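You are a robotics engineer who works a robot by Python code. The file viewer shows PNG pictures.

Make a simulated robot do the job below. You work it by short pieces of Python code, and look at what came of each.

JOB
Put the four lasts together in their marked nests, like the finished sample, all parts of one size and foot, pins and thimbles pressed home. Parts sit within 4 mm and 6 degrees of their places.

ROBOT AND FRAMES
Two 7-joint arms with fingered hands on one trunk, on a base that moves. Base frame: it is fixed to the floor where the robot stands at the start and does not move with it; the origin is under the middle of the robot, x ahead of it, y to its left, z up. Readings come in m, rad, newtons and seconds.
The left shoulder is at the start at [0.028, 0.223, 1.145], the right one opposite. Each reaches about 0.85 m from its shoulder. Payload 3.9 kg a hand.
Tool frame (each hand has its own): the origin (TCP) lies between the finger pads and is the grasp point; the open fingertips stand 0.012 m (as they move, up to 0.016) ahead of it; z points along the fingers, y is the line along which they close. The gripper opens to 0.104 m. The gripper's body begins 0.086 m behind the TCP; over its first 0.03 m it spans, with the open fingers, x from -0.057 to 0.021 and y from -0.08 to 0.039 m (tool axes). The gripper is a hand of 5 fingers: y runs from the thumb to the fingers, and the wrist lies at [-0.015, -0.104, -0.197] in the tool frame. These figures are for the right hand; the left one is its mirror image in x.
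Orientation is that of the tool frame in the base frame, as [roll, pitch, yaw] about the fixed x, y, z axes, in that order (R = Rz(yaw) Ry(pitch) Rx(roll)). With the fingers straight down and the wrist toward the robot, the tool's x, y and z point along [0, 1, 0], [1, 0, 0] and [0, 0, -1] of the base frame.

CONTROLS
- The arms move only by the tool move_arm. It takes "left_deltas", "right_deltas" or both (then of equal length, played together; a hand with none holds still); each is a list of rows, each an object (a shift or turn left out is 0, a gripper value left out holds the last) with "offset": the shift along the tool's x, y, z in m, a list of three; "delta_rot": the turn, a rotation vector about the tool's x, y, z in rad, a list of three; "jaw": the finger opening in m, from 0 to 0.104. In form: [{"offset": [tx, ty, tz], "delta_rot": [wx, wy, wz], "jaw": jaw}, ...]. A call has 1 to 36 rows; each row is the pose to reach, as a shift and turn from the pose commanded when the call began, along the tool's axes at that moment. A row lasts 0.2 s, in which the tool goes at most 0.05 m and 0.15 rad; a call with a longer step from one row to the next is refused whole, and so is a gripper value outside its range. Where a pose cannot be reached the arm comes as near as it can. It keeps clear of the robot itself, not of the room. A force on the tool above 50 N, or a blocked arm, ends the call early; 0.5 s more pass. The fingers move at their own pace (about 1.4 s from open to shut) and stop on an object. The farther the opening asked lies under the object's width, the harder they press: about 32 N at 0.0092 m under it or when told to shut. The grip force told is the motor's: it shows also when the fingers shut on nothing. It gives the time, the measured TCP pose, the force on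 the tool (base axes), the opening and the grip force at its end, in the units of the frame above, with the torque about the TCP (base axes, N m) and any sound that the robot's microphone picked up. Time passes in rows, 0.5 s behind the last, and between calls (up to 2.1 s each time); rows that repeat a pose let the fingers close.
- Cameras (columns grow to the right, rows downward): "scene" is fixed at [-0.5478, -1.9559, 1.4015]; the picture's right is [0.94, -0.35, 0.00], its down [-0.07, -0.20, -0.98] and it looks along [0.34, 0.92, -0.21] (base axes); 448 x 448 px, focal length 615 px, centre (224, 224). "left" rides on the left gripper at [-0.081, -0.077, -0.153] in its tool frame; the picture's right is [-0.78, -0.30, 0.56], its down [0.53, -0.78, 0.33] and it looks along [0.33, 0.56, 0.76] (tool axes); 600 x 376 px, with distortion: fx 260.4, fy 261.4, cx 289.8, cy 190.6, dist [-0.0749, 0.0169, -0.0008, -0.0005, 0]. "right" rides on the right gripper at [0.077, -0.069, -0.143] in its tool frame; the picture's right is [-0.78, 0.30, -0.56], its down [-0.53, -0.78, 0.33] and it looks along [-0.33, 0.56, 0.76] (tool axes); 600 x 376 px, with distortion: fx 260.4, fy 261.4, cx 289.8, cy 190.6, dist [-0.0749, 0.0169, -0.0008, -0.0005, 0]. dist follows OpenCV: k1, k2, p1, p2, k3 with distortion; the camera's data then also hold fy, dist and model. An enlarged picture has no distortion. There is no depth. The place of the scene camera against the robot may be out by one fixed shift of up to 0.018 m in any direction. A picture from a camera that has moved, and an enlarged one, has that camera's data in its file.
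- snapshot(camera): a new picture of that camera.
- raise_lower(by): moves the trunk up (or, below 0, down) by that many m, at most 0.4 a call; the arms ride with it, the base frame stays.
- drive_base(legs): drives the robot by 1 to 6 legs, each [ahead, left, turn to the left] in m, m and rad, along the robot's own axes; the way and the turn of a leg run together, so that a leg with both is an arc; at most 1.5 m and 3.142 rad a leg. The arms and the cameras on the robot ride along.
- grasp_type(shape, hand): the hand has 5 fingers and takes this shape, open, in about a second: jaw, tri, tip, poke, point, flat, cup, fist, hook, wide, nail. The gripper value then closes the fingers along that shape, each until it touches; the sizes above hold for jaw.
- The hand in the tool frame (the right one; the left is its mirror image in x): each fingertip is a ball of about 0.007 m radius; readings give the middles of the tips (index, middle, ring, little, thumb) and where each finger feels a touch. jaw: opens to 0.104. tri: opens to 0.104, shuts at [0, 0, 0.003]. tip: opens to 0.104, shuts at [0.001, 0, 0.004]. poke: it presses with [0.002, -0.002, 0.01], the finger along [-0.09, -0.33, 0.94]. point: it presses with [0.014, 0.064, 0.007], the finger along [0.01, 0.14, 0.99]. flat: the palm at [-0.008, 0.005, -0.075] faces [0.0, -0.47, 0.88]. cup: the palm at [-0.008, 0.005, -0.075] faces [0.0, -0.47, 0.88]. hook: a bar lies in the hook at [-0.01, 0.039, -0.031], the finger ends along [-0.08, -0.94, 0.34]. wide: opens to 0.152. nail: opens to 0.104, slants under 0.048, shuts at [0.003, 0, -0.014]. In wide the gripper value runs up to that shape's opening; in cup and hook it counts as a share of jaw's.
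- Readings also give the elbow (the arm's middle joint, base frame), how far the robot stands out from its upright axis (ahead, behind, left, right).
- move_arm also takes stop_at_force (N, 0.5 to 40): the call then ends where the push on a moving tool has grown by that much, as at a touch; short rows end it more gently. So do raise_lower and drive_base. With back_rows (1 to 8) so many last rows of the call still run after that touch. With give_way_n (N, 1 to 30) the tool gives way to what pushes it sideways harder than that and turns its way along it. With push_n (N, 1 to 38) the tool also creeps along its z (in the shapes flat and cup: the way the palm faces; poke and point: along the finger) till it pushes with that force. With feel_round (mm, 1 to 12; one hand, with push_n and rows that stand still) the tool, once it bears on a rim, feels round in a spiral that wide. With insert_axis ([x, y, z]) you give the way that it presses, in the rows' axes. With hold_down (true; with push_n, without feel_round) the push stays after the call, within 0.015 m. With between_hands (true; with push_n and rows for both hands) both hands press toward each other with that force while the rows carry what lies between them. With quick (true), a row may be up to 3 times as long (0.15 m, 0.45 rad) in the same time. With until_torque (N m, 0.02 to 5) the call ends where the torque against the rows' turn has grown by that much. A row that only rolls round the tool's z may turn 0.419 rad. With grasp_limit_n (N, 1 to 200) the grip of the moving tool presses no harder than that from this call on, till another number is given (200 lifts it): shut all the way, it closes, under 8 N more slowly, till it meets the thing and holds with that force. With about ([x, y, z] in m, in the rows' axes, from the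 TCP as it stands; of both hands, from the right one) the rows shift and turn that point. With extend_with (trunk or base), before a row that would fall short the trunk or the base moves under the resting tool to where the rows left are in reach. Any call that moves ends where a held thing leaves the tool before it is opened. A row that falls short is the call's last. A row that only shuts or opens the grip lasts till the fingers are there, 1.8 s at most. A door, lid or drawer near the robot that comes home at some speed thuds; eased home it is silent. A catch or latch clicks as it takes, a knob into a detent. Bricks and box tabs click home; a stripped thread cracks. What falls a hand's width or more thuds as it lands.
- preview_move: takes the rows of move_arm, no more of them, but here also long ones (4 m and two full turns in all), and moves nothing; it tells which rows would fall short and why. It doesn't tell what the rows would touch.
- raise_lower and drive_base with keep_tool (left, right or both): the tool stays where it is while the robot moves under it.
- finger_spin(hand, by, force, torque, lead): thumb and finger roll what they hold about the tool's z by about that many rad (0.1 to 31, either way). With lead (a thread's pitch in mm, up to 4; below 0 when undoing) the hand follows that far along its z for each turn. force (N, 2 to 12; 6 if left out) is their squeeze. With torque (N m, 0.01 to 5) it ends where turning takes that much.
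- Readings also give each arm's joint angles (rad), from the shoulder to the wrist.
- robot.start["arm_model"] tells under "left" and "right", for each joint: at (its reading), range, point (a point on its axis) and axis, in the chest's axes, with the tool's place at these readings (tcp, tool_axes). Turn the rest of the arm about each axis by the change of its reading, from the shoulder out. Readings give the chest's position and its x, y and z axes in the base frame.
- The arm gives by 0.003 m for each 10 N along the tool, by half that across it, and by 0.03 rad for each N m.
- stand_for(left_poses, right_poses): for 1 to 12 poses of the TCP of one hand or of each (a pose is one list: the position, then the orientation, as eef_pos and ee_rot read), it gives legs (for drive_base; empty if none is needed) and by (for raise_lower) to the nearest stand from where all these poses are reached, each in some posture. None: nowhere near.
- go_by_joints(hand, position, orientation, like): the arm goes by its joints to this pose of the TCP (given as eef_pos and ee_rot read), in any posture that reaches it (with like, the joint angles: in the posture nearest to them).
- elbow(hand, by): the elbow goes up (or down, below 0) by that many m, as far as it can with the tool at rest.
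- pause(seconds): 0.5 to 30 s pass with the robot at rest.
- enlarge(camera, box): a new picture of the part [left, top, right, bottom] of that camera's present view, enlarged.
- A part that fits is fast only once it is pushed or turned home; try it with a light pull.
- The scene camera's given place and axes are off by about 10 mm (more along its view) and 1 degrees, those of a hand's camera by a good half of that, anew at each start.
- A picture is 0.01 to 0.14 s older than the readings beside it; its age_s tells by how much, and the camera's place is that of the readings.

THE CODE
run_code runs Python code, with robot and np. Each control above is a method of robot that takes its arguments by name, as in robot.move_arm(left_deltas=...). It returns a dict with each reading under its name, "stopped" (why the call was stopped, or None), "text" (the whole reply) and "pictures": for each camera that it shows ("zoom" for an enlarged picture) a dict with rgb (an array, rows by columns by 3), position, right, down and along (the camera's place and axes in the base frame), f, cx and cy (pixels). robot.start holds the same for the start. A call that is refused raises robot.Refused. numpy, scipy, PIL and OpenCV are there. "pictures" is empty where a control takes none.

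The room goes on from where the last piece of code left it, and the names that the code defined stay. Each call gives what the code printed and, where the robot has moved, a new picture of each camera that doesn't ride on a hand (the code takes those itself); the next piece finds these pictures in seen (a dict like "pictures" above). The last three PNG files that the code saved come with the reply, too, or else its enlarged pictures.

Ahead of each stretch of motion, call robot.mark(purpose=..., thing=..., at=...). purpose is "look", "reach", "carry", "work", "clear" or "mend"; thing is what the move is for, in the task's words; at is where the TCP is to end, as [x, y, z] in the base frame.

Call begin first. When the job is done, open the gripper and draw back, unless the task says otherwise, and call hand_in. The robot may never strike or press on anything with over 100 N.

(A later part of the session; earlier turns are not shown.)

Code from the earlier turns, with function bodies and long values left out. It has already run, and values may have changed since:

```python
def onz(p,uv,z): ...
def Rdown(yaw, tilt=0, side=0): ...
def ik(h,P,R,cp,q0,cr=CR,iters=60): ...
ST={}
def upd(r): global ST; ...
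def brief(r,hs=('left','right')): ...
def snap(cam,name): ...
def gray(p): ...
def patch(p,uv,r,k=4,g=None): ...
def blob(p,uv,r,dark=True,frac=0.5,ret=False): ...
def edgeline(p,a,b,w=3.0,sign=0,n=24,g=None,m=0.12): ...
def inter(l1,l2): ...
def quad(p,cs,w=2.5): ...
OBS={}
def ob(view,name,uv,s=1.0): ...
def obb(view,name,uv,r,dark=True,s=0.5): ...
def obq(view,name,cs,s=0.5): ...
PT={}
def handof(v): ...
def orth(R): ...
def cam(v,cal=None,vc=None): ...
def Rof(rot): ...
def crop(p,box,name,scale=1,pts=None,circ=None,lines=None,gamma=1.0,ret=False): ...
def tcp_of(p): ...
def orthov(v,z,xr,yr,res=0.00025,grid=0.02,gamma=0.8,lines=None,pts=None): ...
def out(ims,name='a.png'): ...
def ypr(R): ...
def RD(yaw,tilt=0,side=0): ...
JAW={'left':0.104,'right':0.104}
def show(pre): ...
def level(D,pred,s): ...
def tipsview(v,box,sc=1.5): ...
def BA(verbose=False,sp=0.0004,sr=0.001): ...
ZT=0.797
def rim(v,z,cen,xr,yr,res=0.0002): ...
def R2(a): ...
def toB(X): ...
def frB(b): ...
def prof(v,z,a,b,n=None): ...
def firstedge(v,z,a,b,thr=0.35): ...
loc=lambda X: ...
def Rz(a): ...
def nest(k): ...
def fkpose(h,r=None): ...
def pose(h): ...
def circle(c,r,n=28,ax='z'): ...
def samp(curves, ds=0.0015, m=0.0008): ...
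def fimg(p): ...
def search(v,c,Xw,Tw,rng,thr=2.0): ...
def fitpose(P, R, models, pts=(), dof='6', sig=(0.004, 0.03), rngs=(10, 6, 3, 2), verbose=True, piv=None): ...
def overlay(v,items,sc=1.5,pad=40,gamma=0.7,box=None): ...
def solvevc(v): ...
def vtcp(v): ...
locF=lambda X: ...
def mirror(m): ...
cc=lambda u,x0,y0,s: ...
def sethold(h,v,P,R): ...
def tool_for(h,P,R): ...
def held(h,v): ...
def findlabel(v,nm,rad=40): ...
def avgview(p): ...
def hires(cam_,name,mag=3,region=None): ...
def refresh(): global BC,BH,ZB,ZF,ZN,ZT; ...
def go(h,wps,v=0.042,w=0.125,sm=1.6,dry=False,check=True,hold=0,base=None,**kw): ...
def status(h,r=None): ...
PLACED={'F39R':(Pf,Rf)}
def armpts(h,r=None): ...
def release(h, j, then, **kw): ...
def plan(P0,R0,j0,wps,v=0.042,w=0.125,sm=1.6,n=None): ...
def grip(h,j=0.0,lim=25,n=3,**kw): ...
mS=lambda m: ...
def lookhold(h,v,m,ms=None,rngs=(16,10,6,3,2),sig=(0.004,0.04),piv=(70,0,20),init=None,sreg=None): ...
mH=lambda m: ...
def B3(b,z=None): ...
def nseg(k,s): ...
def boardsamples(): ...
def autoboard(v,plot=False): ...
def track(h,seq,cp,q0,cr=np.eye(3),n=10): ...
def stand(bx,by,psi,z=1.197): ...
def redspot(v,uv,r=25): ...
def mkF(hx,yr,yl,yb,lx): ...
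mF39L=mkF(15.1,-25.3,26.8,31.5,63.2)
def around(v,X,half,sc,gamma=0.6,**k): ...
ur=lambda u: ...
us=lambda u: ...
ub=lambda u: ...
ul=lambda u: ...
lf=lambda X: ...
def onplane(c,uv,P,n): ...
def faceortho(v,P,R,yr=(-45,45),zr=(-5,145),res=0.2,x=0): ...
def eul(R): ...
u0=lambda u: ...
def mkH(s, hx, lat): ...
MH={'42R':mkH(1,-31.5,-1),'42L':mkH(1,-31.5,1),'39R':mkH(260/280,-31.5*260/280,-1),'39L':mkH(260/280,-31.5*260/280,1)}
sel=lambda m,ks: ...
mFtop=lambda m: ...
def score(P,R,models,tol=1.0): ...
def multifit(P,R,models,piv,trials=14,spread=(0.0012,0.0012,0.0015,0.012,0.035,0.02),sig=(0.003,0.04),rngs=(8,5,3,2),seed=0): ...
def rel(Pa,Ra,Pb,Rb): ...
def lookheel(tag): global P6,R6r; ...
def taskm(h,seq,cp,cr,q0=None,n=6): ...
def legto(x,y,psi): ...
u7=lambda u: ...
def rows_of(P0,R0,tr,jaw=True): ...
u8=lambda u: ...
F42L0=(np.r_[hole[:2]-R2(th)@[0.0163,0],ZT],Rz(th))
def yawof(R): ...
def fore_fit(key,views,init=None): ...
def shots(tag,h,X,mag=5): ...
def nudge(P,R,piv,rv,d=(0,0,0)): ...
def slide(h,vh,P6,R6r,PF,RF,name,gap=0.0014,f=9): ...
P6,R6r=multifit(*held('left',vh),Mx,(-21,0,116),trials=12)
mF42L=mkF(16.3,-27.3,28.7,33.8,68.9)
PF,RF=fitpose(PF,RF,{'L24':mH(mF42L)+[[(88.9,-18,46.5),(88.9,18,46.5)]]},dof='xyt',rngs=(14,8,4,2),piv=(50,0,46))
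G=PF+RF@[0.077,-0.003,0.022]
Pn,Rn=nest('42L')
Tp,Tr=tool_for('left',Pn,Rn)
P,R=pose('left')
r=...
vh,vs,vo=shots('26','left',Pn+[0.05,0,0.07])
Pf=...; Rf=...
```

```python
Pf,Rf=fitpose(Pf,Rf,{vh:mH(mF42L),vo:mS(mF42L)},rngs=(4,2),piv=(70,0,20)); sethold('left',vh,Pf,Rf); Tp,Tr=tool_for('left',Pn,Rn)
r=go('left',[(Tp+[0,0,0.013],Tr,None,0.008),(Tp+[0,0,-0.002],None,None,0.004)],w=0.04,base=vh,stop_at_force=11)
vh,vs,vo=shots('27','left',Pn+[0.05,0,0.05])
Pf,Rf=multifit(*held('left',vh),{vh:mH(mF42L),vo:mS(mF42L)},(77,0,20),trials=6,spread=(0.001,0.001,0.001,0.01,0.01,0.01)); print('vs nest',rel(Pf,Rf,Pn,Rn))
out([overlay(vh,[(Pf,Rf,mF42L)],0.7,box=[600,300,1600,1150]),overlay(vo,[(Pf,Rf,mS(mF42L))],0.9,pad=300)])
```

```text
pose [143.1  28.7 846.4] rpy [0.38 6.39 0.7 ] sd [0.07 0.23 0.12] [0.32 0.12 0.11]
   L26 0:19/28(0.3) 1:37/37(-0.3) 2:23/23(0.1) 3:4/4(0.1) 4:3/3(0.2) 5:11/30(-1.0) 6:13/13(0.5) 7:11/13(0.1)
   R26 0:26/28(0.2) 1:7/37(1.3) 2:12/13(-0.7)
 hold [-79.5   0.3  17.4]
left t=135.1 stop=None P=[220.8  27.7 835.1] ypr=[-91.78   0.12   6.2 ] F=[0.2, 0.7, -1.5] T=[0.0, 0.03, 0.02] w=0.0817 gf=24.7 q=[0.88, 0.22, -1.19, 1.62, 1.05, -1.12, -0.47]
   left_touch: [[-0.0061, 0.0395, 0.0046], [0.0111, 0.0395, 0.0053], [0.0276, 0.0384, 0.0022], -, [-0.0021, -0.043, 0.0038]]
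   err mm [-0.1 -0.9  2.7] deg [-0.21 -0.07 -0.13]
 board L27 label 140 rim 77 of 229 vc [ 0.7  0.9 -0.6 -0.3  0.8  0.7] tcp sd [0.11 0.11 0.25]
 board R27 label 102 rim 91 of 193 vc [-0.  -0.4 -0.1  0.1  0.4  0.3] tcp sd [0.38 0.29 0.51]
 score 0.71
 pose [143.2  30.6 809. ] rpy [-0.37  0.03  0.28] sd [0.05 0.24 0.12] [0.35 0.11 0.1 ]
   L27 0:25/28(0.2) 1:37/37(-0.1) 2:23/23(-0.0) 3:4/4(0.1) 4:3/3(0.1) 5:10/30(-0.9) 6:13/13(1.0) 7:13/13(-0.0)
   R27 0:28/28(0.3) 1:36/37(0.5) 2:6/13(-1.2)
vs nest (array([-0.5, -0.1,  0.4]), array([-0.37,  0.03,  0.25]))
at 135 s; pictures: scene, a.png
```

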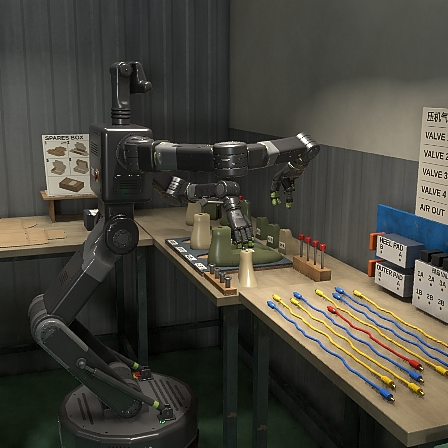

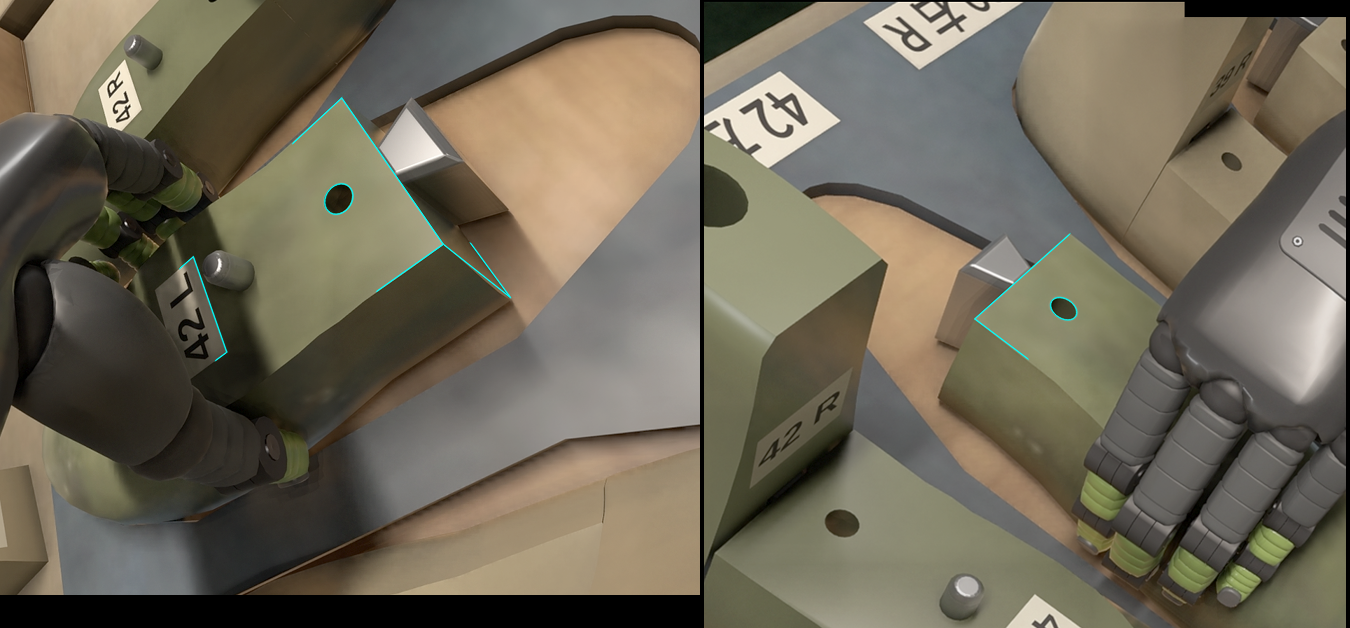

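```python
PLACED['F42L']=(Pf,Rf)
m=MH['39L']; best=[]
for a in range(-20,30,4):
    Rr=Rz(np.radians(a)); Pp=np.r_[PT['H39L.h'][:2],ZT]+Rr@[0.02925,0,0]; M_={'L20':sel(m,'hole topl topr back'),'S1':sel(m,'hole sr'),'R7':sel(m,'hole sr')}
    x=fitpose(Pp,Rr,M_,dof='xyt',rngs=(6,3,2),piv=(-29,0,135),verbose=False); best.append((score(*x,M_),yawof(x[1]),x))
best.sort(key=lambda b:-b[0]); print([(round(b[0],2),round(b[1],1)) for b in best[:4]]); H39L0=best[0][2]; print(H39L0[0])
m2=MH['42L']; best=[]; h0=onz(cam('S1'),OBS[('S1','H42L.h')][0],ZT+.1352)
for a in range(-60,-35,4):
  for dy in (-0.006,0,0.006):
    Rr=Rz(np.radians(a)); Pp=np.r_[h0[:2],ZT]+Rr@[0.0315,0,0]+np.array([0.33,0.94,0])*dy; M_={'S1':sel(m2,'hole label slot botl botr'),'R7':sel(m2,'label slot')}
    x=fitpose(Pp,Rr,M_,dof='xyt',rngs=(6,3,2),piv=(-29,0,135),verbose=False); best.append((score(*x,M_),yawof(x[1]),x))
best.sort(key=lambda b:-b[0]); print([(round(b[0],2),round(b[1],1)) for b in best[:4]]); H42L0=best[0][2]; print(H42L0[0])
PH,RH=H39L0; G=PH+RH@[-0.022,0,0.120]; P,R=pose('left')
robot.mark(purpose='clear',thing='forepart 42 L',at=(P+[0,0,0.1]).tolist())
r=release('left',0.091,[(P+[0,0,0.06],None,None,0.025),(P+[0.01,0.02,0.14],RD(-90),None),((G[0],0.45,1.005),None,None),(G+[0,0,0.085],RD(yawof(RH)-90),None)])
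robot.mark(purpose='reach',thing='heel 39 L',at=G.tolist())
r=upd(robot.grasp_type(shape='tri',hand='left')); JAW['left']=0.104
L28=hires('left','L28'); autoboard('L28')
PH,RH=fitpose(PH,RH,{'L28':sel(m,'hole front topl topr sl'),'L20':sel(m,'hole topr'),'S1':sel(m,'hole sr')},dof='xyt',rngs=(8,5,3,2),piv=(-29,0,135))
out([overlay('L28',[(PH,RH,sel(m,'hole front topl topr sl back botl')),(*H42L0,sel(m2,'hole back topl botl'))],0.7,box=[400,0,1966,1233])])
```

```text
[(np.float64(0.78), np.float64(-15.1)), (np.float64(0.78), np.float64(-15.3)), (np.float64(0.78), np.float64(-15.0)), (np.float64(0.77), np.float64(-15.5))]
[0.2653 0.5941 0.7987]
[(np.float64(0.92), np.float64(-45.6)), (np.float64(0.92), np.float64(-45.6)), (np.float64(0.92), np.float64(-45.6)), (np.float64(0.92), np.float64(-45.2))]
[0.3777 0.6751 0.7987]
left t=141.7 stop=None P=[ 242.   602.5 1002.3] ypr=[-104.72    0.11    0.15] F=[0.0, 0.0, 0.0] T=[-0.05, 0.02, -0.04] w=0.0938 gf=0.1 q=[1.14, 1.11, -0.8, 1.1, 1.88, -1.97, -1.75]
   err mm [-2.1  2.7 -1.5] elbow [-0.0093, 0.6446, 1.1452]
 board L28 label 0 rim 0 of 0 vc [0. 0. 0. 0. 0. 0.] tcp sd [0.84 0.83 0.81]
 pose [265.9 593.1 798.7] rpy [  0.     0.   -16.99] sd [0.09 0.08 0.  ] [0.  0.  0.3]
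   L28 0:19/28(-0.4) 1:12/21(-0.2) 2:23/23(-0.1) 3:15/23(0.8) 4:42/82(-0.7)
   L20 0:8/28(-0.1) 1:10/23(0.4)
   S1 0:28/28(-0.0) 1:78/82(-0.3)
at 143 s; pictures: scene, a.png
```

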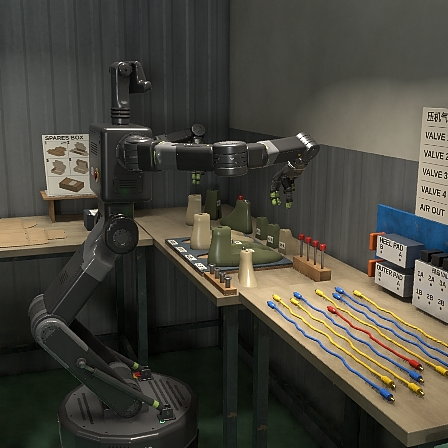

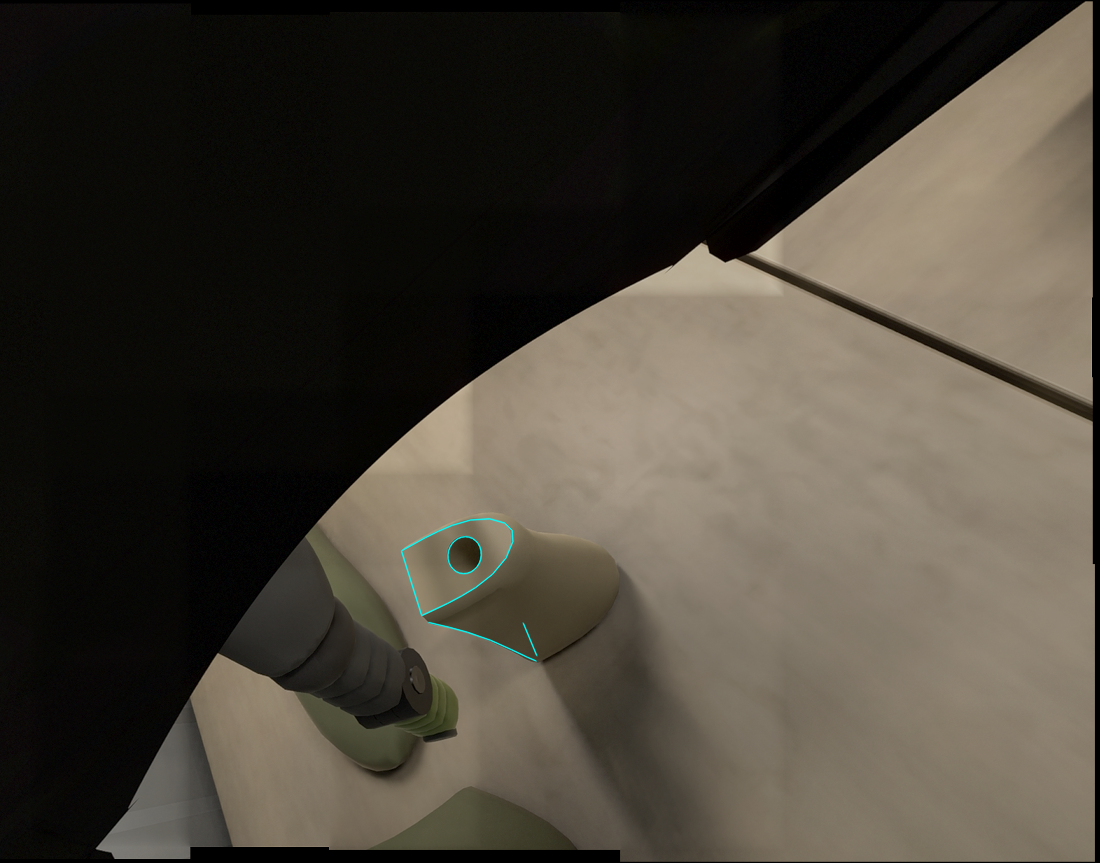

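```python
G=PH+RH@[-0.022,0,0.120]
r=go('left',[(G+[0,0,0.035],RD(yawof(RH)-90),0.06,0.025),(G,None,None,0.015)],base='L28'); print(r['left_elbow'])
if r['stopped'] is None and np.linalg.norm(r['left_wrist_force'])<3: r=grip('left',n=4)
L29=hires('left','L29'); autoboard('L29'); S11=hires('scene','S11',6,[160,175,235,250])
PH2,RH2=multifit(PH,RH,{'L29':sel(m,'hole topl topr back sl'),'S11':[m['sr'][1:4]]},(-20,0,30),spread=(0.001,0.001,0.0003,0.004,0.004,0.025),sig=(0.003,0.003,0.001,0.01,0.01,0.04)); sethold('left','L29',PH2,RH2)
out([overlay('L29',[(PH2,RH2,sel(m,'hole front topl topr sl back botl'))],0.8,pad=200),overlay('S11',[(PH2,RH2,sel(m,'hole sr'))],1.8,pad=90)])
```

```text
left t=144.2 stop=None P=[244.5 597.8 917.3] ypr=[-107.05   -0.2    -0.18] F=[0.5, -0.5, 0.4] T=[0.06, 0.0, 0.01] w=0.0593 gf=0.1 q=[0.99, 1.06, -0.82, 1.04, 1.83, -1.85, -1.9]
   err mm [-0.4 -1.7 -1.4] deg [-0.14  0.23 -0.06]
[-0.0058, 0.6361, 1.1121]
left t=146.3 stop=None P=[243.9 598.6 918. ] ypr=[-106.98   -0.15   -0.11] F=[-0.5, -0.1, 0.9] T=[0.05, 0.03, 0.03] w=0.0301 gf=25.4 q=[0.99, 1.06, -0.82, 1.04, 1.83, -1.85, -1.9]
   left_mean force: [-0.25, -0.1, 0.41] | left_touch: [[-0.0091, 0.017, 0.0049], [0.0096, 0.0179, 0.0039], -, -, [-0.0002, -0.0213, 0.0031]]
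   tips [[-8.2, 21.5, 4.3], [9.1, 23.5, 3.8], [25.3, -6.9, -61.7], [35.7, -8.1, -68.7], [-0.5, -26.2, 2.8]]
 board L29 label 315 rim 59 of 375 vc [-0.2 -0.7  0.2 -1.   0.7 -0.1] tcp sd [0.35 0.59 0.5 ]
 score 0.55
 pose [266.4 593.8 799.9] rpy [ -0.21  -0.62 -15.27] sd [0.26 0.39 0.36] [0.22 0.14 0.36]
   L29 0:28/28(-0.3) 1:17/23(0.1) 2:20/23(0.1) 3:13/26(-0.8) 4:31/82(0.1)
   S11 0:29/29(0.0)
 hold [ 23.2  -2.7 118.1]
at 146 s; pictures: scene, a.png
```

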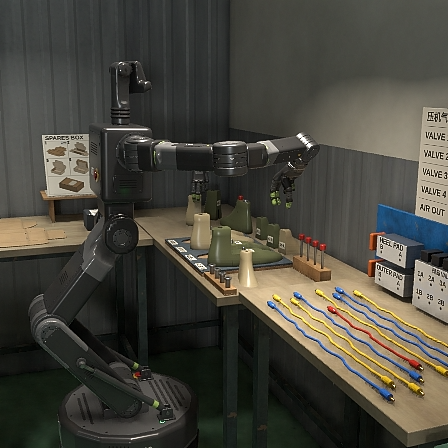

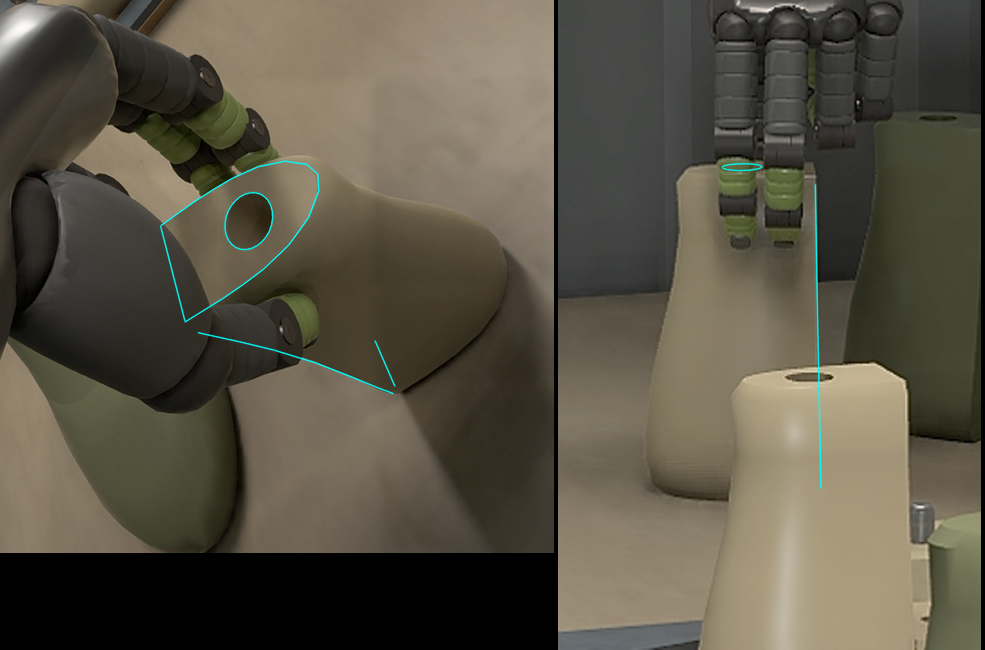

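```python
PF,RF=fore_fit('39L',{'L16':'hrl','L15':'hr','R7':'hrl','R23':'hl'})
Tp,Tr=tool_for('left',PF+RF@[-0.003,0,0],RF); print(Tp,ypr(Tr))
robot.mark(purpose='carry',thing='heel 39 L onto its forepart',at=Tp.tolist())
P,R=pose('left')
wps=[(P+[0,-0.003,0.025],None,None,0.015),((0.18,0.47,1.0),RD(-97),None,0.035),(np.r_[Tp[:2],1.005],Tr,None,0.035),(Tp+[0,0,0.058],None,None,0.012)]
r=go('left',wps); print(ST['left_elbow'])
vh,vs,vo=shots('30','left',PF+[0,0,0.1])
Mx={vh:sel(m,'hole topl topr back sl'),vs:[m['sr'][1:4]],vo:sel(m,'sr sl botr slot label')}
P6,R6r=multifit(*nudge(*held('left',vh),(-21,0,116),(0,-1,0)),Mx,(-21,0,116),trials=24); print('heel vs fore',rel(P6,R6r,PF,RF))
out([overlay(vh,[(P6,R6r,sel(m,'hole front topl topr sl back'))],1.1,pad=80),overlay(vs,[(P6,R6r,sel(m,'hole sr'))],1.5,pad=50),overlay(vo,[(P6,R6r,sel(m,'sr sl slot label botr')),(PF,RF,mF39L[:2])],1.6,pad=50)])
```

```text
pose [146.9 260.  808.5] rpy [ 0.  -0.   0.6] sd [0.04 0.07 0.  ] [0.   0.   0.12]
   L16 0:28/28(0.4) 1:32/34(0.4) 2:69/72(0.1)
   L15 0:28/28(0.2) 1:34/34(0.8)
   R7 0:28/28(0.4) 1:34/34(-0.0) 2:72/72(0.2)
   R23 0:21/28(0.6) 1:72/72(0.1)
[0.1221 0.2575 0.9269] [-91.0912   0.0787  -0.7066]
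left t=150.7 stop=None P=[120.5 257.8 984.5] ypr=[-91.47   0.12  -0.75] F=[-0.8, -0.7, -3.3] T=[0.0, -0.02, 0.03] w=0.0295 gf=25.1 q=[0.98, 0.99, -0.92, 2.29, 1.67, -1.28, -0.43]
   left_touch: [[-0.0091, 0.0169, 0.0051], [0.009, 0.0184, 0.0039], -, -, [-0.0009, -0.0202, 0.0023]]
   err mm [-1.6  0.4 -0.4] deg [ 0.04  0.04 -0.38]
[0.0064, 0.6182, 1.0956]
 board L30 label 376 rim 56 of 435 vc [-0.1 -0.3  0.3  0.1  0.5  0.3] tcp sd [0.19 0.17 0.36]
 board R30 label 144 rim 29 of 173 vc [ 0.  -1.2 -0.1 -0.3 -0.1  0.1] tcp sd [0.39 0.53 0.62]
 score 0.60
 pose [145.6 260.3 865.1] rpy [ 0.44 -1.38 -0.71] sd [0.06 0.09 0.16] [0.14 0.06 0.11]
   L30 0:27/28(-0.6) 1:16/23(-0.4) 2:17/23(0.6) 3:10/26(-1.1) 4:35/82(-0.3)
   S30 0:29/29(0.6)
   R30 0:62/82(0.0) 1:56/82(-0.2) 2:13/13(1.0) 3:70/72(-0.4) 4:70/76(0.0)
heel vs fore (array([-1.3,  0.3, 56.5]), array([ 0.44, -1.38, -1.31]))
at 151 s; pictures: scene, a.png
```

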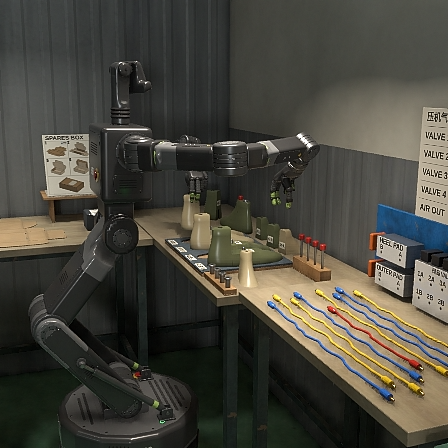

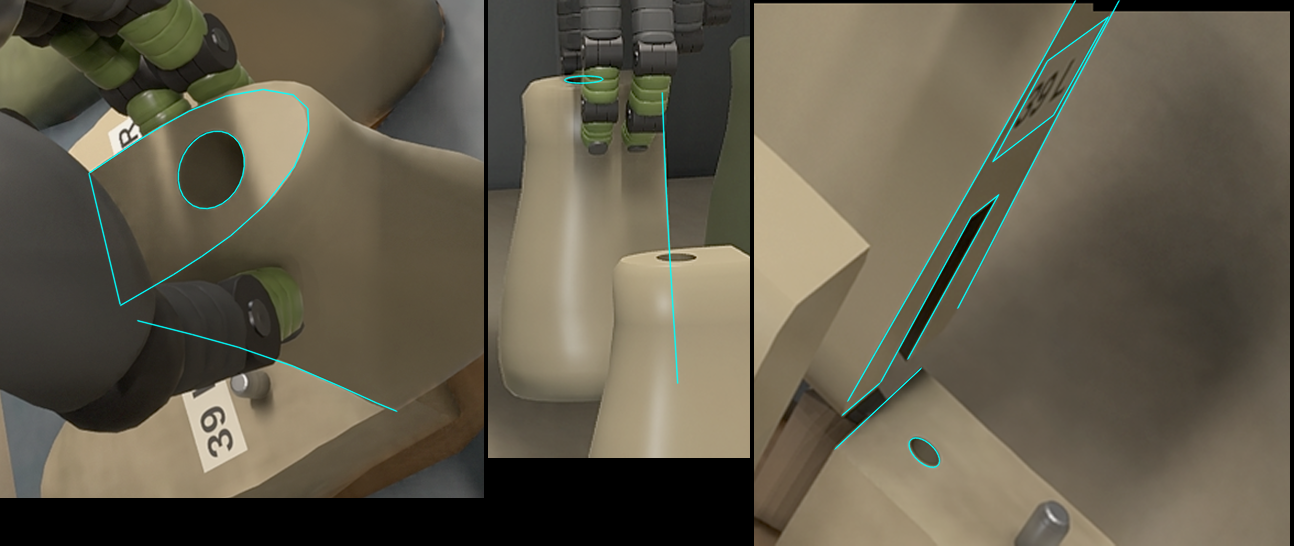

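```python
def slide(h,vh,P6,R6r,PF,RF,name,gap=0.0014,f=9,g2=0.0005):
    sethold(h,vh,P6,R6r); T1,Tr=tool_for(h,PF+RF@[-gap,0,0],RF); T2,_=tool_for(h,PF+RF@[-g2,0,0],RF); z=rel(P6,R6r,PF,RF)[0][2]/1000
    robot.mark(purpose='work',thing=name+' down the dovetail',at=T2.tolist())
    wps=[(T1+[0,0,0.053],Tr,None,0.004),(T1+[0,0,0.050],None,None,0.002),(T1+[0,0,0.038],None,None,0.003)] if z>0.048 else [(T2+[0,0,z-0.004],Tr,None,0.003)]
    return go(h,wps+[(T2+[0,0,-0.0025],None,None,0.005)],w=0.02,base=vh,stop_at_force=f)
r=slide('left',vh,P6,R6r,PF,RF,'heel 39 L')
vh,vs,vo=shots('31','left',PF+[0,0,0.08])
Mx={vh:sel(m,'hole topl topr back sl'),vo:[m['sr'][1:4],m['sl'][1:4],m['label']]}
P6,R6r=multifit(*held('left',vh),Mx,(-21,0,116),trials=12); print('heel vs fore',rel(P6,R6r,PF,RF))
out([overlay(vh,[(P6,R6r,sel(m,'hole front topl topr sl back')),(PF,RF,mF39L[2:7])],0.9,pad=140),overlay(vo,[(P6,R6r,sel(m,'sr label')),(PF,RF,mF39L[:1])],1.3,pad=80)])
```

```text
hold [ 26.7  -3.3 119. ]
left t=155.2 stop=stopped in row 18 (left hand): the force on the tool changed by as much as was asked; the commanded pose now lies on the row's line, as far along as the tool got P=[125.3 258.2 929.1] ypr=[-90.1   -0.15  -2.2 ] F=[-1.1, -0.9, -0.3] T=[0.0, -0.03, 0.0] w=0.0295 gf=25.4 q=[0.86, 0.99, -0.98, 2.23, 1.57, -1.19, -0.5]
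   left_touch: [[-0.0088, 0.0172, 0.0062], [0.0094, 0.0188, 0.0045], -, -, [0.0, -0.0212, 0.0032]] | stopped in row 18 (left hand): the force on the tool changed by as much as was asked; the commanded pose now lies on the row's line, as far along as the tool got
   err mm [1.1 0.8 3.1] deg [0.19 0.07 0.08]
 board L31 label 376 rim 39 of 416 vc [-0.1 -0.   0.3  0.1  0.2  0.7] tcp sd [0.14 0.15 0.34]
 board R31 label 145 rim 35 of 180 vc [ 0.1 -1.2 -0.1 -0.4 -0.  -0. ] tcp sd [0.38 0.51 0.62]
 score 0.46
 pose [147.  260.7 809.9] rpy [-0.03  0.18  0.81] sd [0.09 0.13 0.29] [0.21 0.16 0.21]
   L31 0:28/28(-0.5) 1:16/23(0.1) 2:18/23(-0.1) 3:15/26(-0.5) 4:21/82(-0.2)
   R31 0:22/29(-0.4) 1:29/29(-0.4) 2:38/76(-0.5)
heel vs fore (array([0.1, 0.7, 1.4]), array([-0.03,  0.18,  0.21]))
at 155 s; pictures: scene, a.png
```

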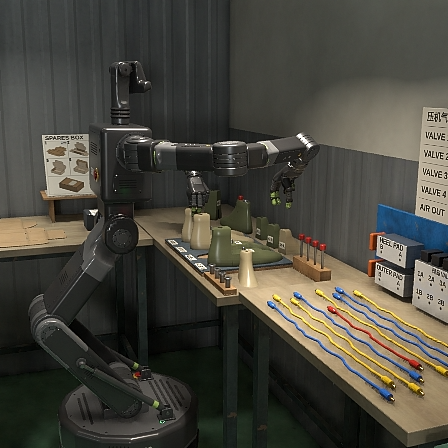

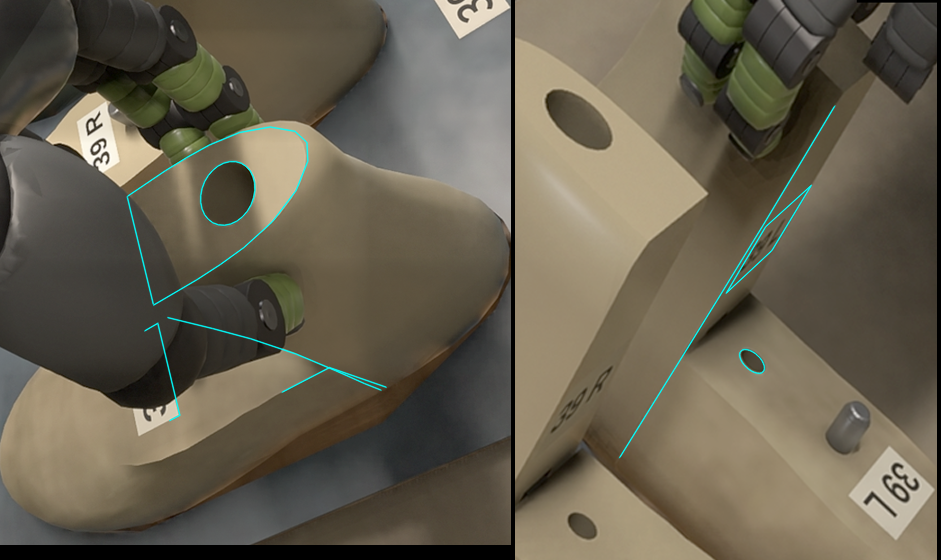

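```python
PLACED['H39L']=(P6,R6r)
PH,RH=H42L0; G=PH+RH@[-0.030,0,0.120]; print(G,yawof(RH))
T={'pick':('left',[((0.25,0.5,1.02),-45),(G+[0,0,0.08],-45.6),(G,-45.6)]),'place':('left',[((0.2,0.3,1.08),-30),((0.113,0.03,1.07),0),((0.113,0.03,0.93),0)]),
 'B42L':('left',[((0.43,0.263,0.875),-87,0,-15),((0.165,0.03,0.93),-90,0,-15)]),'B42L0':('left',[((0.43,0.263,0.875),-87),((0.165,0.03,0.93),-90)]),'B42R':('left',[((0.42,0.13,0.875),-79,0,-15),((0.165,-0.085,0.93),-90,0,-15)]),'B39L':('left',[((0.42,0.03,0.875),-80,0,-15),((0.165,0.26,0.93),-90,0,-15)]),
 'B39R':('right',[((0.165,0.145,0.93),90),((0.155,-0.21,0.875),-20)])}
for st in [(-0.115,0.15,0),(-0.115,0.15,10),(-0.14,0.15,5),(-0.14,0.08,0),(-0.17,0.07,0),(-0.2,0.07,0),(-0.17,0.12,0),(-0.2,0.12,0)]:
    cp,cr=stand(*st); print(st,{k:round(float(taskm(h,s,cp,cr)),2) for k,(h,s) in T.items()})
print(RD(-90,0,-15)[:,2],RD(90,0,15)[:,2])
print(robot.stand_for(left_poses=[list(G)+eul(RD(-45.6)),list(G+[0,0,0.08])+eul(RD(-45.6))])['text'])
print(robot.stand_for(left_poses=[[0.113,0.03,0.93]+eul(RD(0)),[0.113,0.03,1.07]+eul(RD(0))])['text'])
```

```text
[0.3567 0.6966 0.9187] -45.609037479478694
(-0.115, 0.15, 0) {'pick': 0.44, 'place': -0.02, 'B42L': 0.48, 'B42L0': 0.51, 'B42R': 0.29, 'B39L': 0.2, 'B39R': -0.02}
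(-0.115, 0.15, 10) {'pick': 0.5, 'place': -0.0, 'B42L': -0.01, 'B42L0': 0.48, 'B42R': 0.12, 'B39L': -0.06, 'B39R': -0.03}
(-0.14, 0.15, 5) {'pick': 0.49, 'place': 0.08, 'B42L': -0.02, 'B42L0': 0.55, 'B42R': -0.0, 'B39L': -0.04, 'B39R': -0.01}
(-0.14, 0.08, 0) {'pick': -0.0, 'place': -0.01, 'B42L': 0.11, 'B42L0': 0.43, 'B42R': 0.49, 'B39L': 0.3, 'B39R': -0.01}
(-0.17, 0.07, 0) {'pick': -0.03, 'place': 0.03, 'B42L': -0.03, 'B42L0': 0.52, 'B42R': -0.0, 'B39L': -0.02, 'B39R': -0.01}
(-0.2, 0.07, 0) {'pick': -0.02, 'place': 0.12, 'B42L': -0.06, 'B42L0': -0.01, 'B42R': -0.03, 'B39L': -0.05, 'B39R': 0.1}
(-0.17, 0.12, 0) {'pick': 0.15, 'place': 0.08, 'B42L': -0.03, 'B42L0': 0.6, 'B42R': -0.01, 'B39L': -0.03, 'B39R': 0.03}
(-0.2, 0.12, 0) {'pick': -0.02, 'place': 0.18, 'B42L': -0.05, 'B42L0': -0.0, 'B42R': -0.04, 'B39L': -0.06, 'B39R': 0.12}
[-0.2588 -0.     -0.9659] [-0.2588  0.     -0.9659]
legs: [[0.15, 0.0, 0.0], [0.0, 0.0, -0.262]]
by: 0.0
legs: []
by: 0.0
at 155 s; pictures: scene
```

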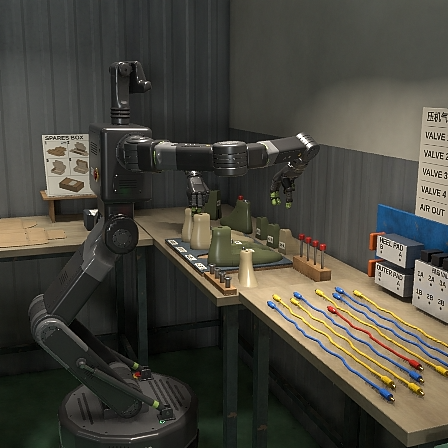

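```python
def pvw(h,wps,shift=(0,0,0)):
    P0,R0=pose(h); rows=rows_of(P0,R0,[(np.array(a[0])-np.array(shift),a[1],0) for a in wps],False); t=robot.preview_move(**{h+'_deltas':rows})['text']; return t.split('\n'+h+' fingertips')[0]
P,R=pose('left')
for sh in [(0,0,0),(0.04,0.02,0),(0.06,0.02,0),(0.09,0.02,0)]:
    print(sh,pvw('left',[(P+[0,0,0.08]+np.array(sh),R),((0.25,0.5,1.02),RD(-45)),(G+[0,0,0.08],RD(-45.6)),(G,RD(-45.6))],sh))
print('place',pvw('left',[(P+[0,0,0.14],R),((0.17,0.15,1.08),RD(-40)),((0.113,0.03,1.07),RD(0)),((0.113,0.03,0.93),RD(0))]))
print('place30',pvw('left',[(P+[0,0,0.14],R),((0.2,0.15,1.08),RD(-40)),((0.143,0.05,1.07),RD(0)),((0.143,0.05,0.93),RD(0))]))
```

```text
(0, 0, 0) every row is in reach
(0.04, 0.02, 0) every row is in reach
(0.06, 0.02, 0) every row is in reach
(0.09, 0.02, 0) every row is in reach
place every row is in reach
place30 every row is in reach
at 155 s; pictures: scene
```

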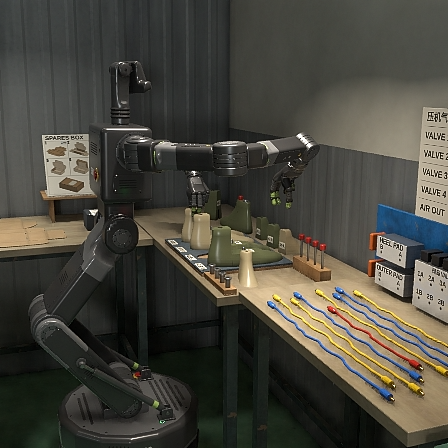

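```python
m=MH['42L']; P,R=pose('left')
robot.mark(purpose='clear',thing='heel 39 L',at=(P+[0,0,0.06]).tolist())
r=release('left',0.058,[(P+[0,0,0.05],None,None,0.025)],sm=1.0)
robot.mark(purpose='reach',thing='heel 42 L',at=G.tolist())
r=go('left',[((0.24,0.5,1.01),RD(-60),0.086),(G+[0,0,0.07],RD(-45.6),None)]); print(r['left_elbow'])
L32=hires('left','L32'); autoboard('L32')
PH,RH=fitpose(PH,RH,{'L32':sel(m,'hole front topl topr back'),'S1':sel(m,'hole label slot botl botr')},dof='xyt',rngs=(14,8,5,3,2),piv=(-29,0,135))
out([overlay('L32',[(PH,RH,sel(m,'hole front topl topr sr back botr'))],0.7,box=[400,0,1966,1233])])
```

```text
left t=157.6 stop=None P=[126.1 257.4 978.5] ypr=[-90.13  -0.23  -2.2 ] F=[-0.5, -1.2, -0.8] T=[-0.01, 0.03, 0.01] w=0.0582 gf=0.1 q=[0.96, 0.98, -0.92, 2.26, 1.66, -1.28, -0.43]
   err mm [ 0.8 -0.8 -0.7] elbow [0.0071, 0.6195, 1.0968]
left t=161.8 stop=None P=[354.9 695.6 989.5] ypr=[-45.49   0.09   0.07] F=[0.7, -0.2, -0.4] T=[0.03, 0.04, -0.01] w=0.0873 gf=0.1 q=[1.31, 0.96, -0.77, 0.54, 1.61, -1.53, -1.29]
   err mm [-1.8 -0.9  0.7] deg [0.11 0.01 0.11]
[0.0367, 0.6143, 1.1566]
 board L32 label 0 rim 6 of 6 vc [-0.  -0.1 -0.   0.1  0.  -0.1] tcp sd [0.82 0.67 0.67]
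 pose [377.3 674.8 798.7] rpy [  0.    -0.   -44.74] sd [0.09 0.08 0.  ] [0.   0.   0.28]
   L32 0:28/28(-0.3) 1:22/22(0.8) 2:25/26(0.3) 3:26/26(-0.1) 4:15/28(-0.8)
   S1 0:28/28(0.1) 1:76/76(0.1) 2:72/72(-0.0) 3:15/15(-0.0) 4:15/15(-0.0)
at 162 s; pictures: scene, a.png
```

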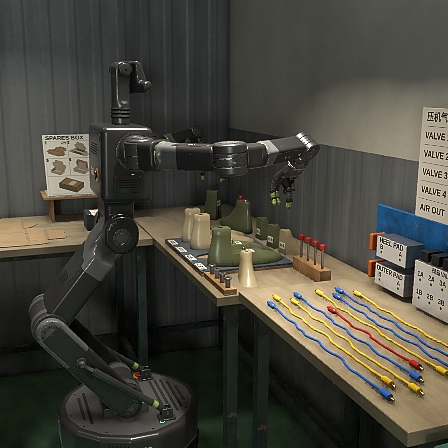

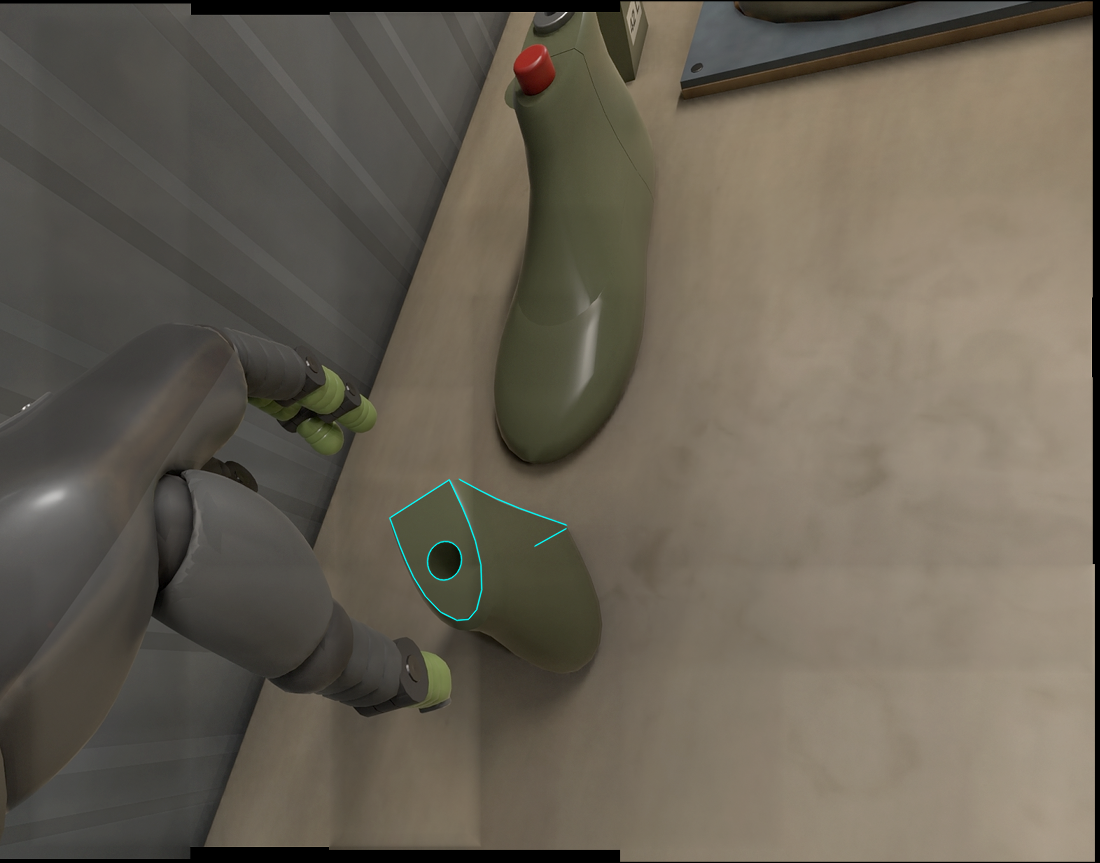

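```python
G=PH+RH@[-0.0305,0,0.120]
r=go('left',[(G+[0,0,0.03],RD(yawof(RH)),None,0.025),(G,None,None,0.012)],base='L32')
L33=hires('left','L33',3,[200,60,520,376])
PH1,RH1=fitpose(PH,RH,{'L33':sel(m,'hole front topr back sr')},dof='xyt',rngs=(20,14,8,5,3,2),piv=(-29,0,135)); Pt,Rt=vtcp('L33'); print('tcp in heel',RH1.T@(Pt-PH1)*1000,ypr(Rt)[0]-yawof(RH1),np.array(r['left_fingertips'])*1000)
out([overlay('L33',[(PH1,RH1,sel(m,'hole front topl topr sr back botr'))],0.9,pad=200)])
```

```text
left t=163.4 stop=None P=[355.5 696.8 918.9] ypr=[-44.74   0.02   0.03] F=[0.0, 0.2, 0.7] T=[0.0, 0.0, -0.03] w=0.0873 gf=0.0 q=[1.19, 0.9, -0.73, 0.44, 1.63, -1.43, -1.4]
   err mm [-0.1  0.6  0.2] deg [ 0.04 -0.01 -0.  ]
 pose [377.8 675.  798.7] rpy [  0.   -0.  -44.7] sd [0.08 0.07 0.  ] [0.   0.   0.28]
   L33 0:21/28(-0.6) 1:18/22(-0.0) 2:26/26(0.2) 3:12/28(-0.6) 4:47/82(-0.6)
tcp in heel [-31.2056  -0.2176 120.1614] -0.06077363258700785 [[ -8.7  50.3   3.3]
 [  7.5  50.8   3.6]
 [ 24.7  -7.3 -54.9]
 [ 37.2  -8.  -61.9]
 [  0.2 -51.1   3.3]]
at 163 s; pictures: scene, a.png
```

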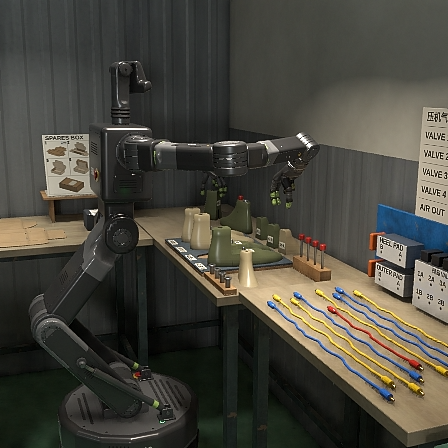

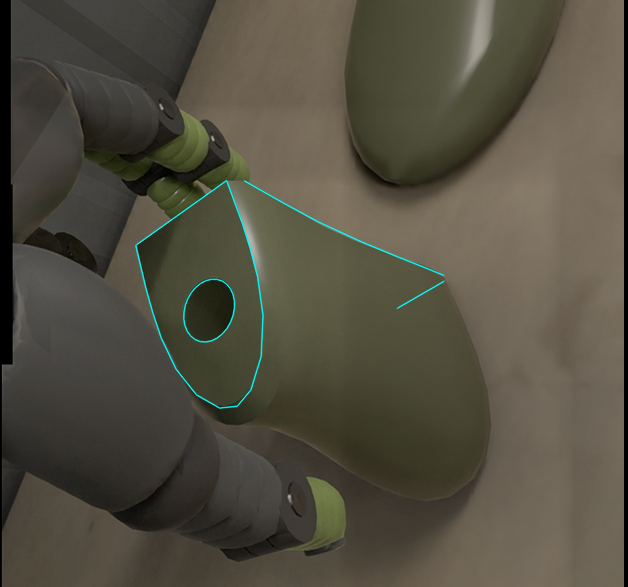

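```python
r=grip('left',n=4)
L34=hires('left','L34'); S12=hires('scene','S12',6,[180,170,255,245])
PH2,RH2=multifit(PH1,RH1,{'L34':sel(m,'hole front topr back sr'),'S12':sel(m,'label slot botl botr')},(-20,0,30),spread=(0.001,0.001,0.0003,0.004,0.004,0.025),sig=(0.003,0.003,0.001,0.01,0.01,0.04)); sethold('left','L34',PH2,RH2)
out([overlay('L34',[(PH2,RH2,sel(m,'hole front topl topr sr back botr'))],0.8,pad=150),overlay('S12',[(PH2,RH2,sel(m,'label slot'))],1.8,pad=110)])
```

```text
left t=165.7 stop=None P=[354.8 697.  919.5] ypr=[-44.83   0.18   0.02] F=[-0.7, 0.2, 0.6] T=[0.08, 0.08, 0.01] w=0.0525 gf=25.2 q=[1.19, 0.91, -0.73, 0.45, 1.63, -1.43, -1.4]
   left_mean force: [-0.23, -0.36, 0.02] | left_touch: [[-0.0089, 0.0318, 0.0041], [0.0094, 0.0316, 0.0045], -, -, [0.0001, -0.0315, 0.0035]]
   tips [[-7.4, 36.2, 4.5], [9.0, 35.9, 4.2], [24.7, -6.9, -62.0], [36.2, -6.5, -66.6], [-1.2, -35.5, 2.8]]
 score 0.74
 pose [377.5 675.8 798.8] rpy [  0.01   0.16 -44.5 ] sd [0.15 0.14 0.11] [0.09 0.1  0.28]
   L34 0:26/28(-0.5) 1:22/22(-0.1) 2:26/26(0.1) 3:10/28(-0.9) 4:43/82(-0.2)
   S12 0:76/76(0.0) 1:69/72(-0.1) 2:15/15(-0.1) 3:15/15(0.1)
 hold [  0.9  31.4 120.6]
at 166 s; pictures: scene, a.png
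```

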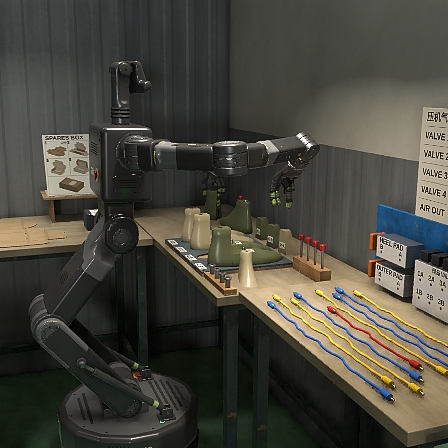

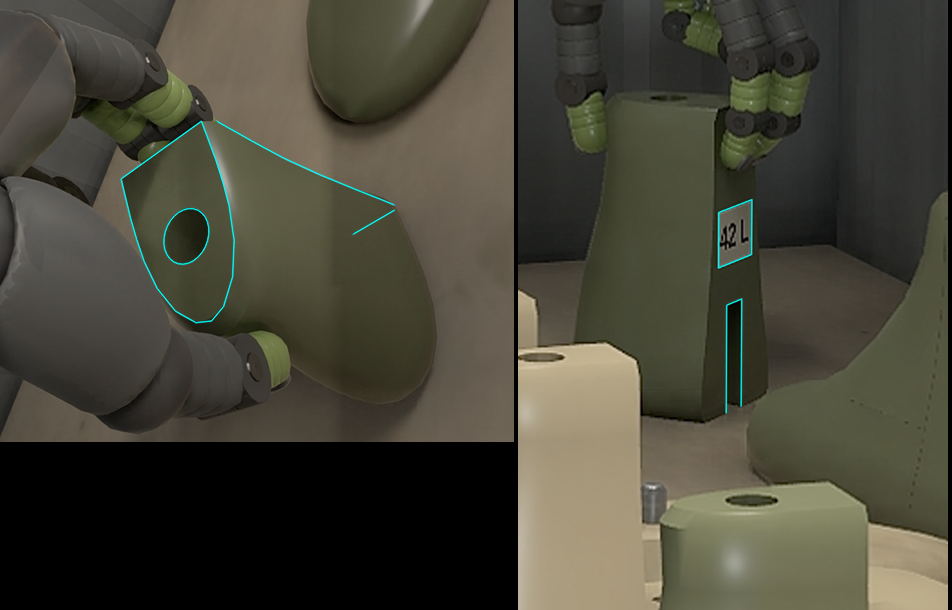

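```python
autoboard('R30')
PF,RF=fore_fit('42L',{'L27':'hr','R27':'hr','R30':'h'})
Tp,Tr=tool_for('left',PF+RF@[-0.0014,0,0],RF); print(Tp,ypr(Tr))
robot.mark(purpose='carry',thing='heel 42 L onto its forepart',at=Tp.tolist())
P,R=pose('left')
wps=[(P+[-0.003,0,0.025],None,None,0.015),((0.28,0.62,0.99),RD(-40),None,0.035),((0.24,0.36,1.02),RD(-20),None),((0.225,0.045,1.02),RD(-5),None),((Tp[0]+0.01,Tp[1],1.008),Tr,None,0.03),(Tp+[0,0,0.058],None,None,0.012)]
r=go('left',wps); print(ST['left_elbow'])
vh,vs,vo=shots('35','left',PF+[0,0,0.1])
Mx={vh:sel(m,'hole front topr back sr'),vs:[m['sr'][0:3],m['hole']],vo:sel(m,'sr sl botr botl slot label')}
P6,R6r=multifit(*held('left',vh),Mx,(-30,0,116),trials=24,spread=(0.0012,0.0012,0.0015,0.025,0.02,0.03)); print('heel vs fore',rel(P6,R6r,PF,RF))
out([overlay(vh,[(P6,R6r,sel(m,'hole front topl topr sr back'))],1.0,pad=120),overlay(vs,[(P6,R6r,sel(m,'hole sr'))],1.4,pad=50),overlay(vo,[(P6,R6r,sel(m,'sr sl slot label botr')),(PF,RF,mF42L[:2])],1.0,pad=50)])
```

```text
board R30 label 144 rim 29 of 173 vc [ 0.  -1.2 -0.1 -0.3 -0.1  0.1] tcp sd [0.39 0.53 0.62]
 pose [143.2  30.6 808.5] rpy [0.   0.   0.42] sd [0.04 0.14 0.  ] [0.   0.   0.16]
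   L27 0:20/28(0.2) 1:37/37(-0.1)
   R27 0:15/28(0.5) 1:22/37(1.2)
   R30 0:0/28(0.0)
[0.1105 0.0295 0.9291] [0.074  0.0306 0.0112]
left t=172.0 stop=None P=[113.7  30.1 987. ] ypr=[ 0.01 -0.3  -0.04] F=[-0.2, -0.5, -4.2] T=[-0.06, -0.02, -0.02] w=0.0512 gf=24.8 q=[1.66, -0.1, -1.66, 2.1, 1.04, -1.83, 2.16]
   left_touch: [[-0.0086, 0.0305, 0.0043], [0.0089, 0.031, 0.0037], -, -, [0.0007, -0.0317, 0.004]]
   err mm [ 3.2  0.5 -0.1] deg [-0.05 -0.33 -0.07]
[0.1671, 0.3037, 1.2203]
 board L35 label 324 rim 119 of 448 vc [ 0.  -0.4 -0.4  0.1 -0.   0.4] tcp sd [0.19 0.19 0.23]
 board R35 label 58 rim 54 of 113 vc [-0.3 -0.7 -0.9  1.4 -0.3 -0.9] tcp sd [0.38 0.41 0.53]
 score 0.60
 pose [147.   30.3 866.6] rpy [-0.15 -0.88 -0.74] sd [0.04 0.07 0.09] [0.08 0.04 0.09]
   L35 0:28/28(-0.6) 1:20/22(0.1) 2:16/26(0.2) 3:9/28(-0.9) 4:40/82(0.0)
   S35 0:25/25(-0.1) 1:28/28(0.1)
   R35 0:65/82(0.3) 1:19/82(1.0) 2:15/15(0.2) 3:15/15(-0.2) 4:64/72(-0.0) 5:71/76(-0.0)
heel vs fore (array([ 3.7, -0.3, 58.1]), array([-0.15, -0.88, -1.15]))
at 172 s; pictures: scene, a.png
```

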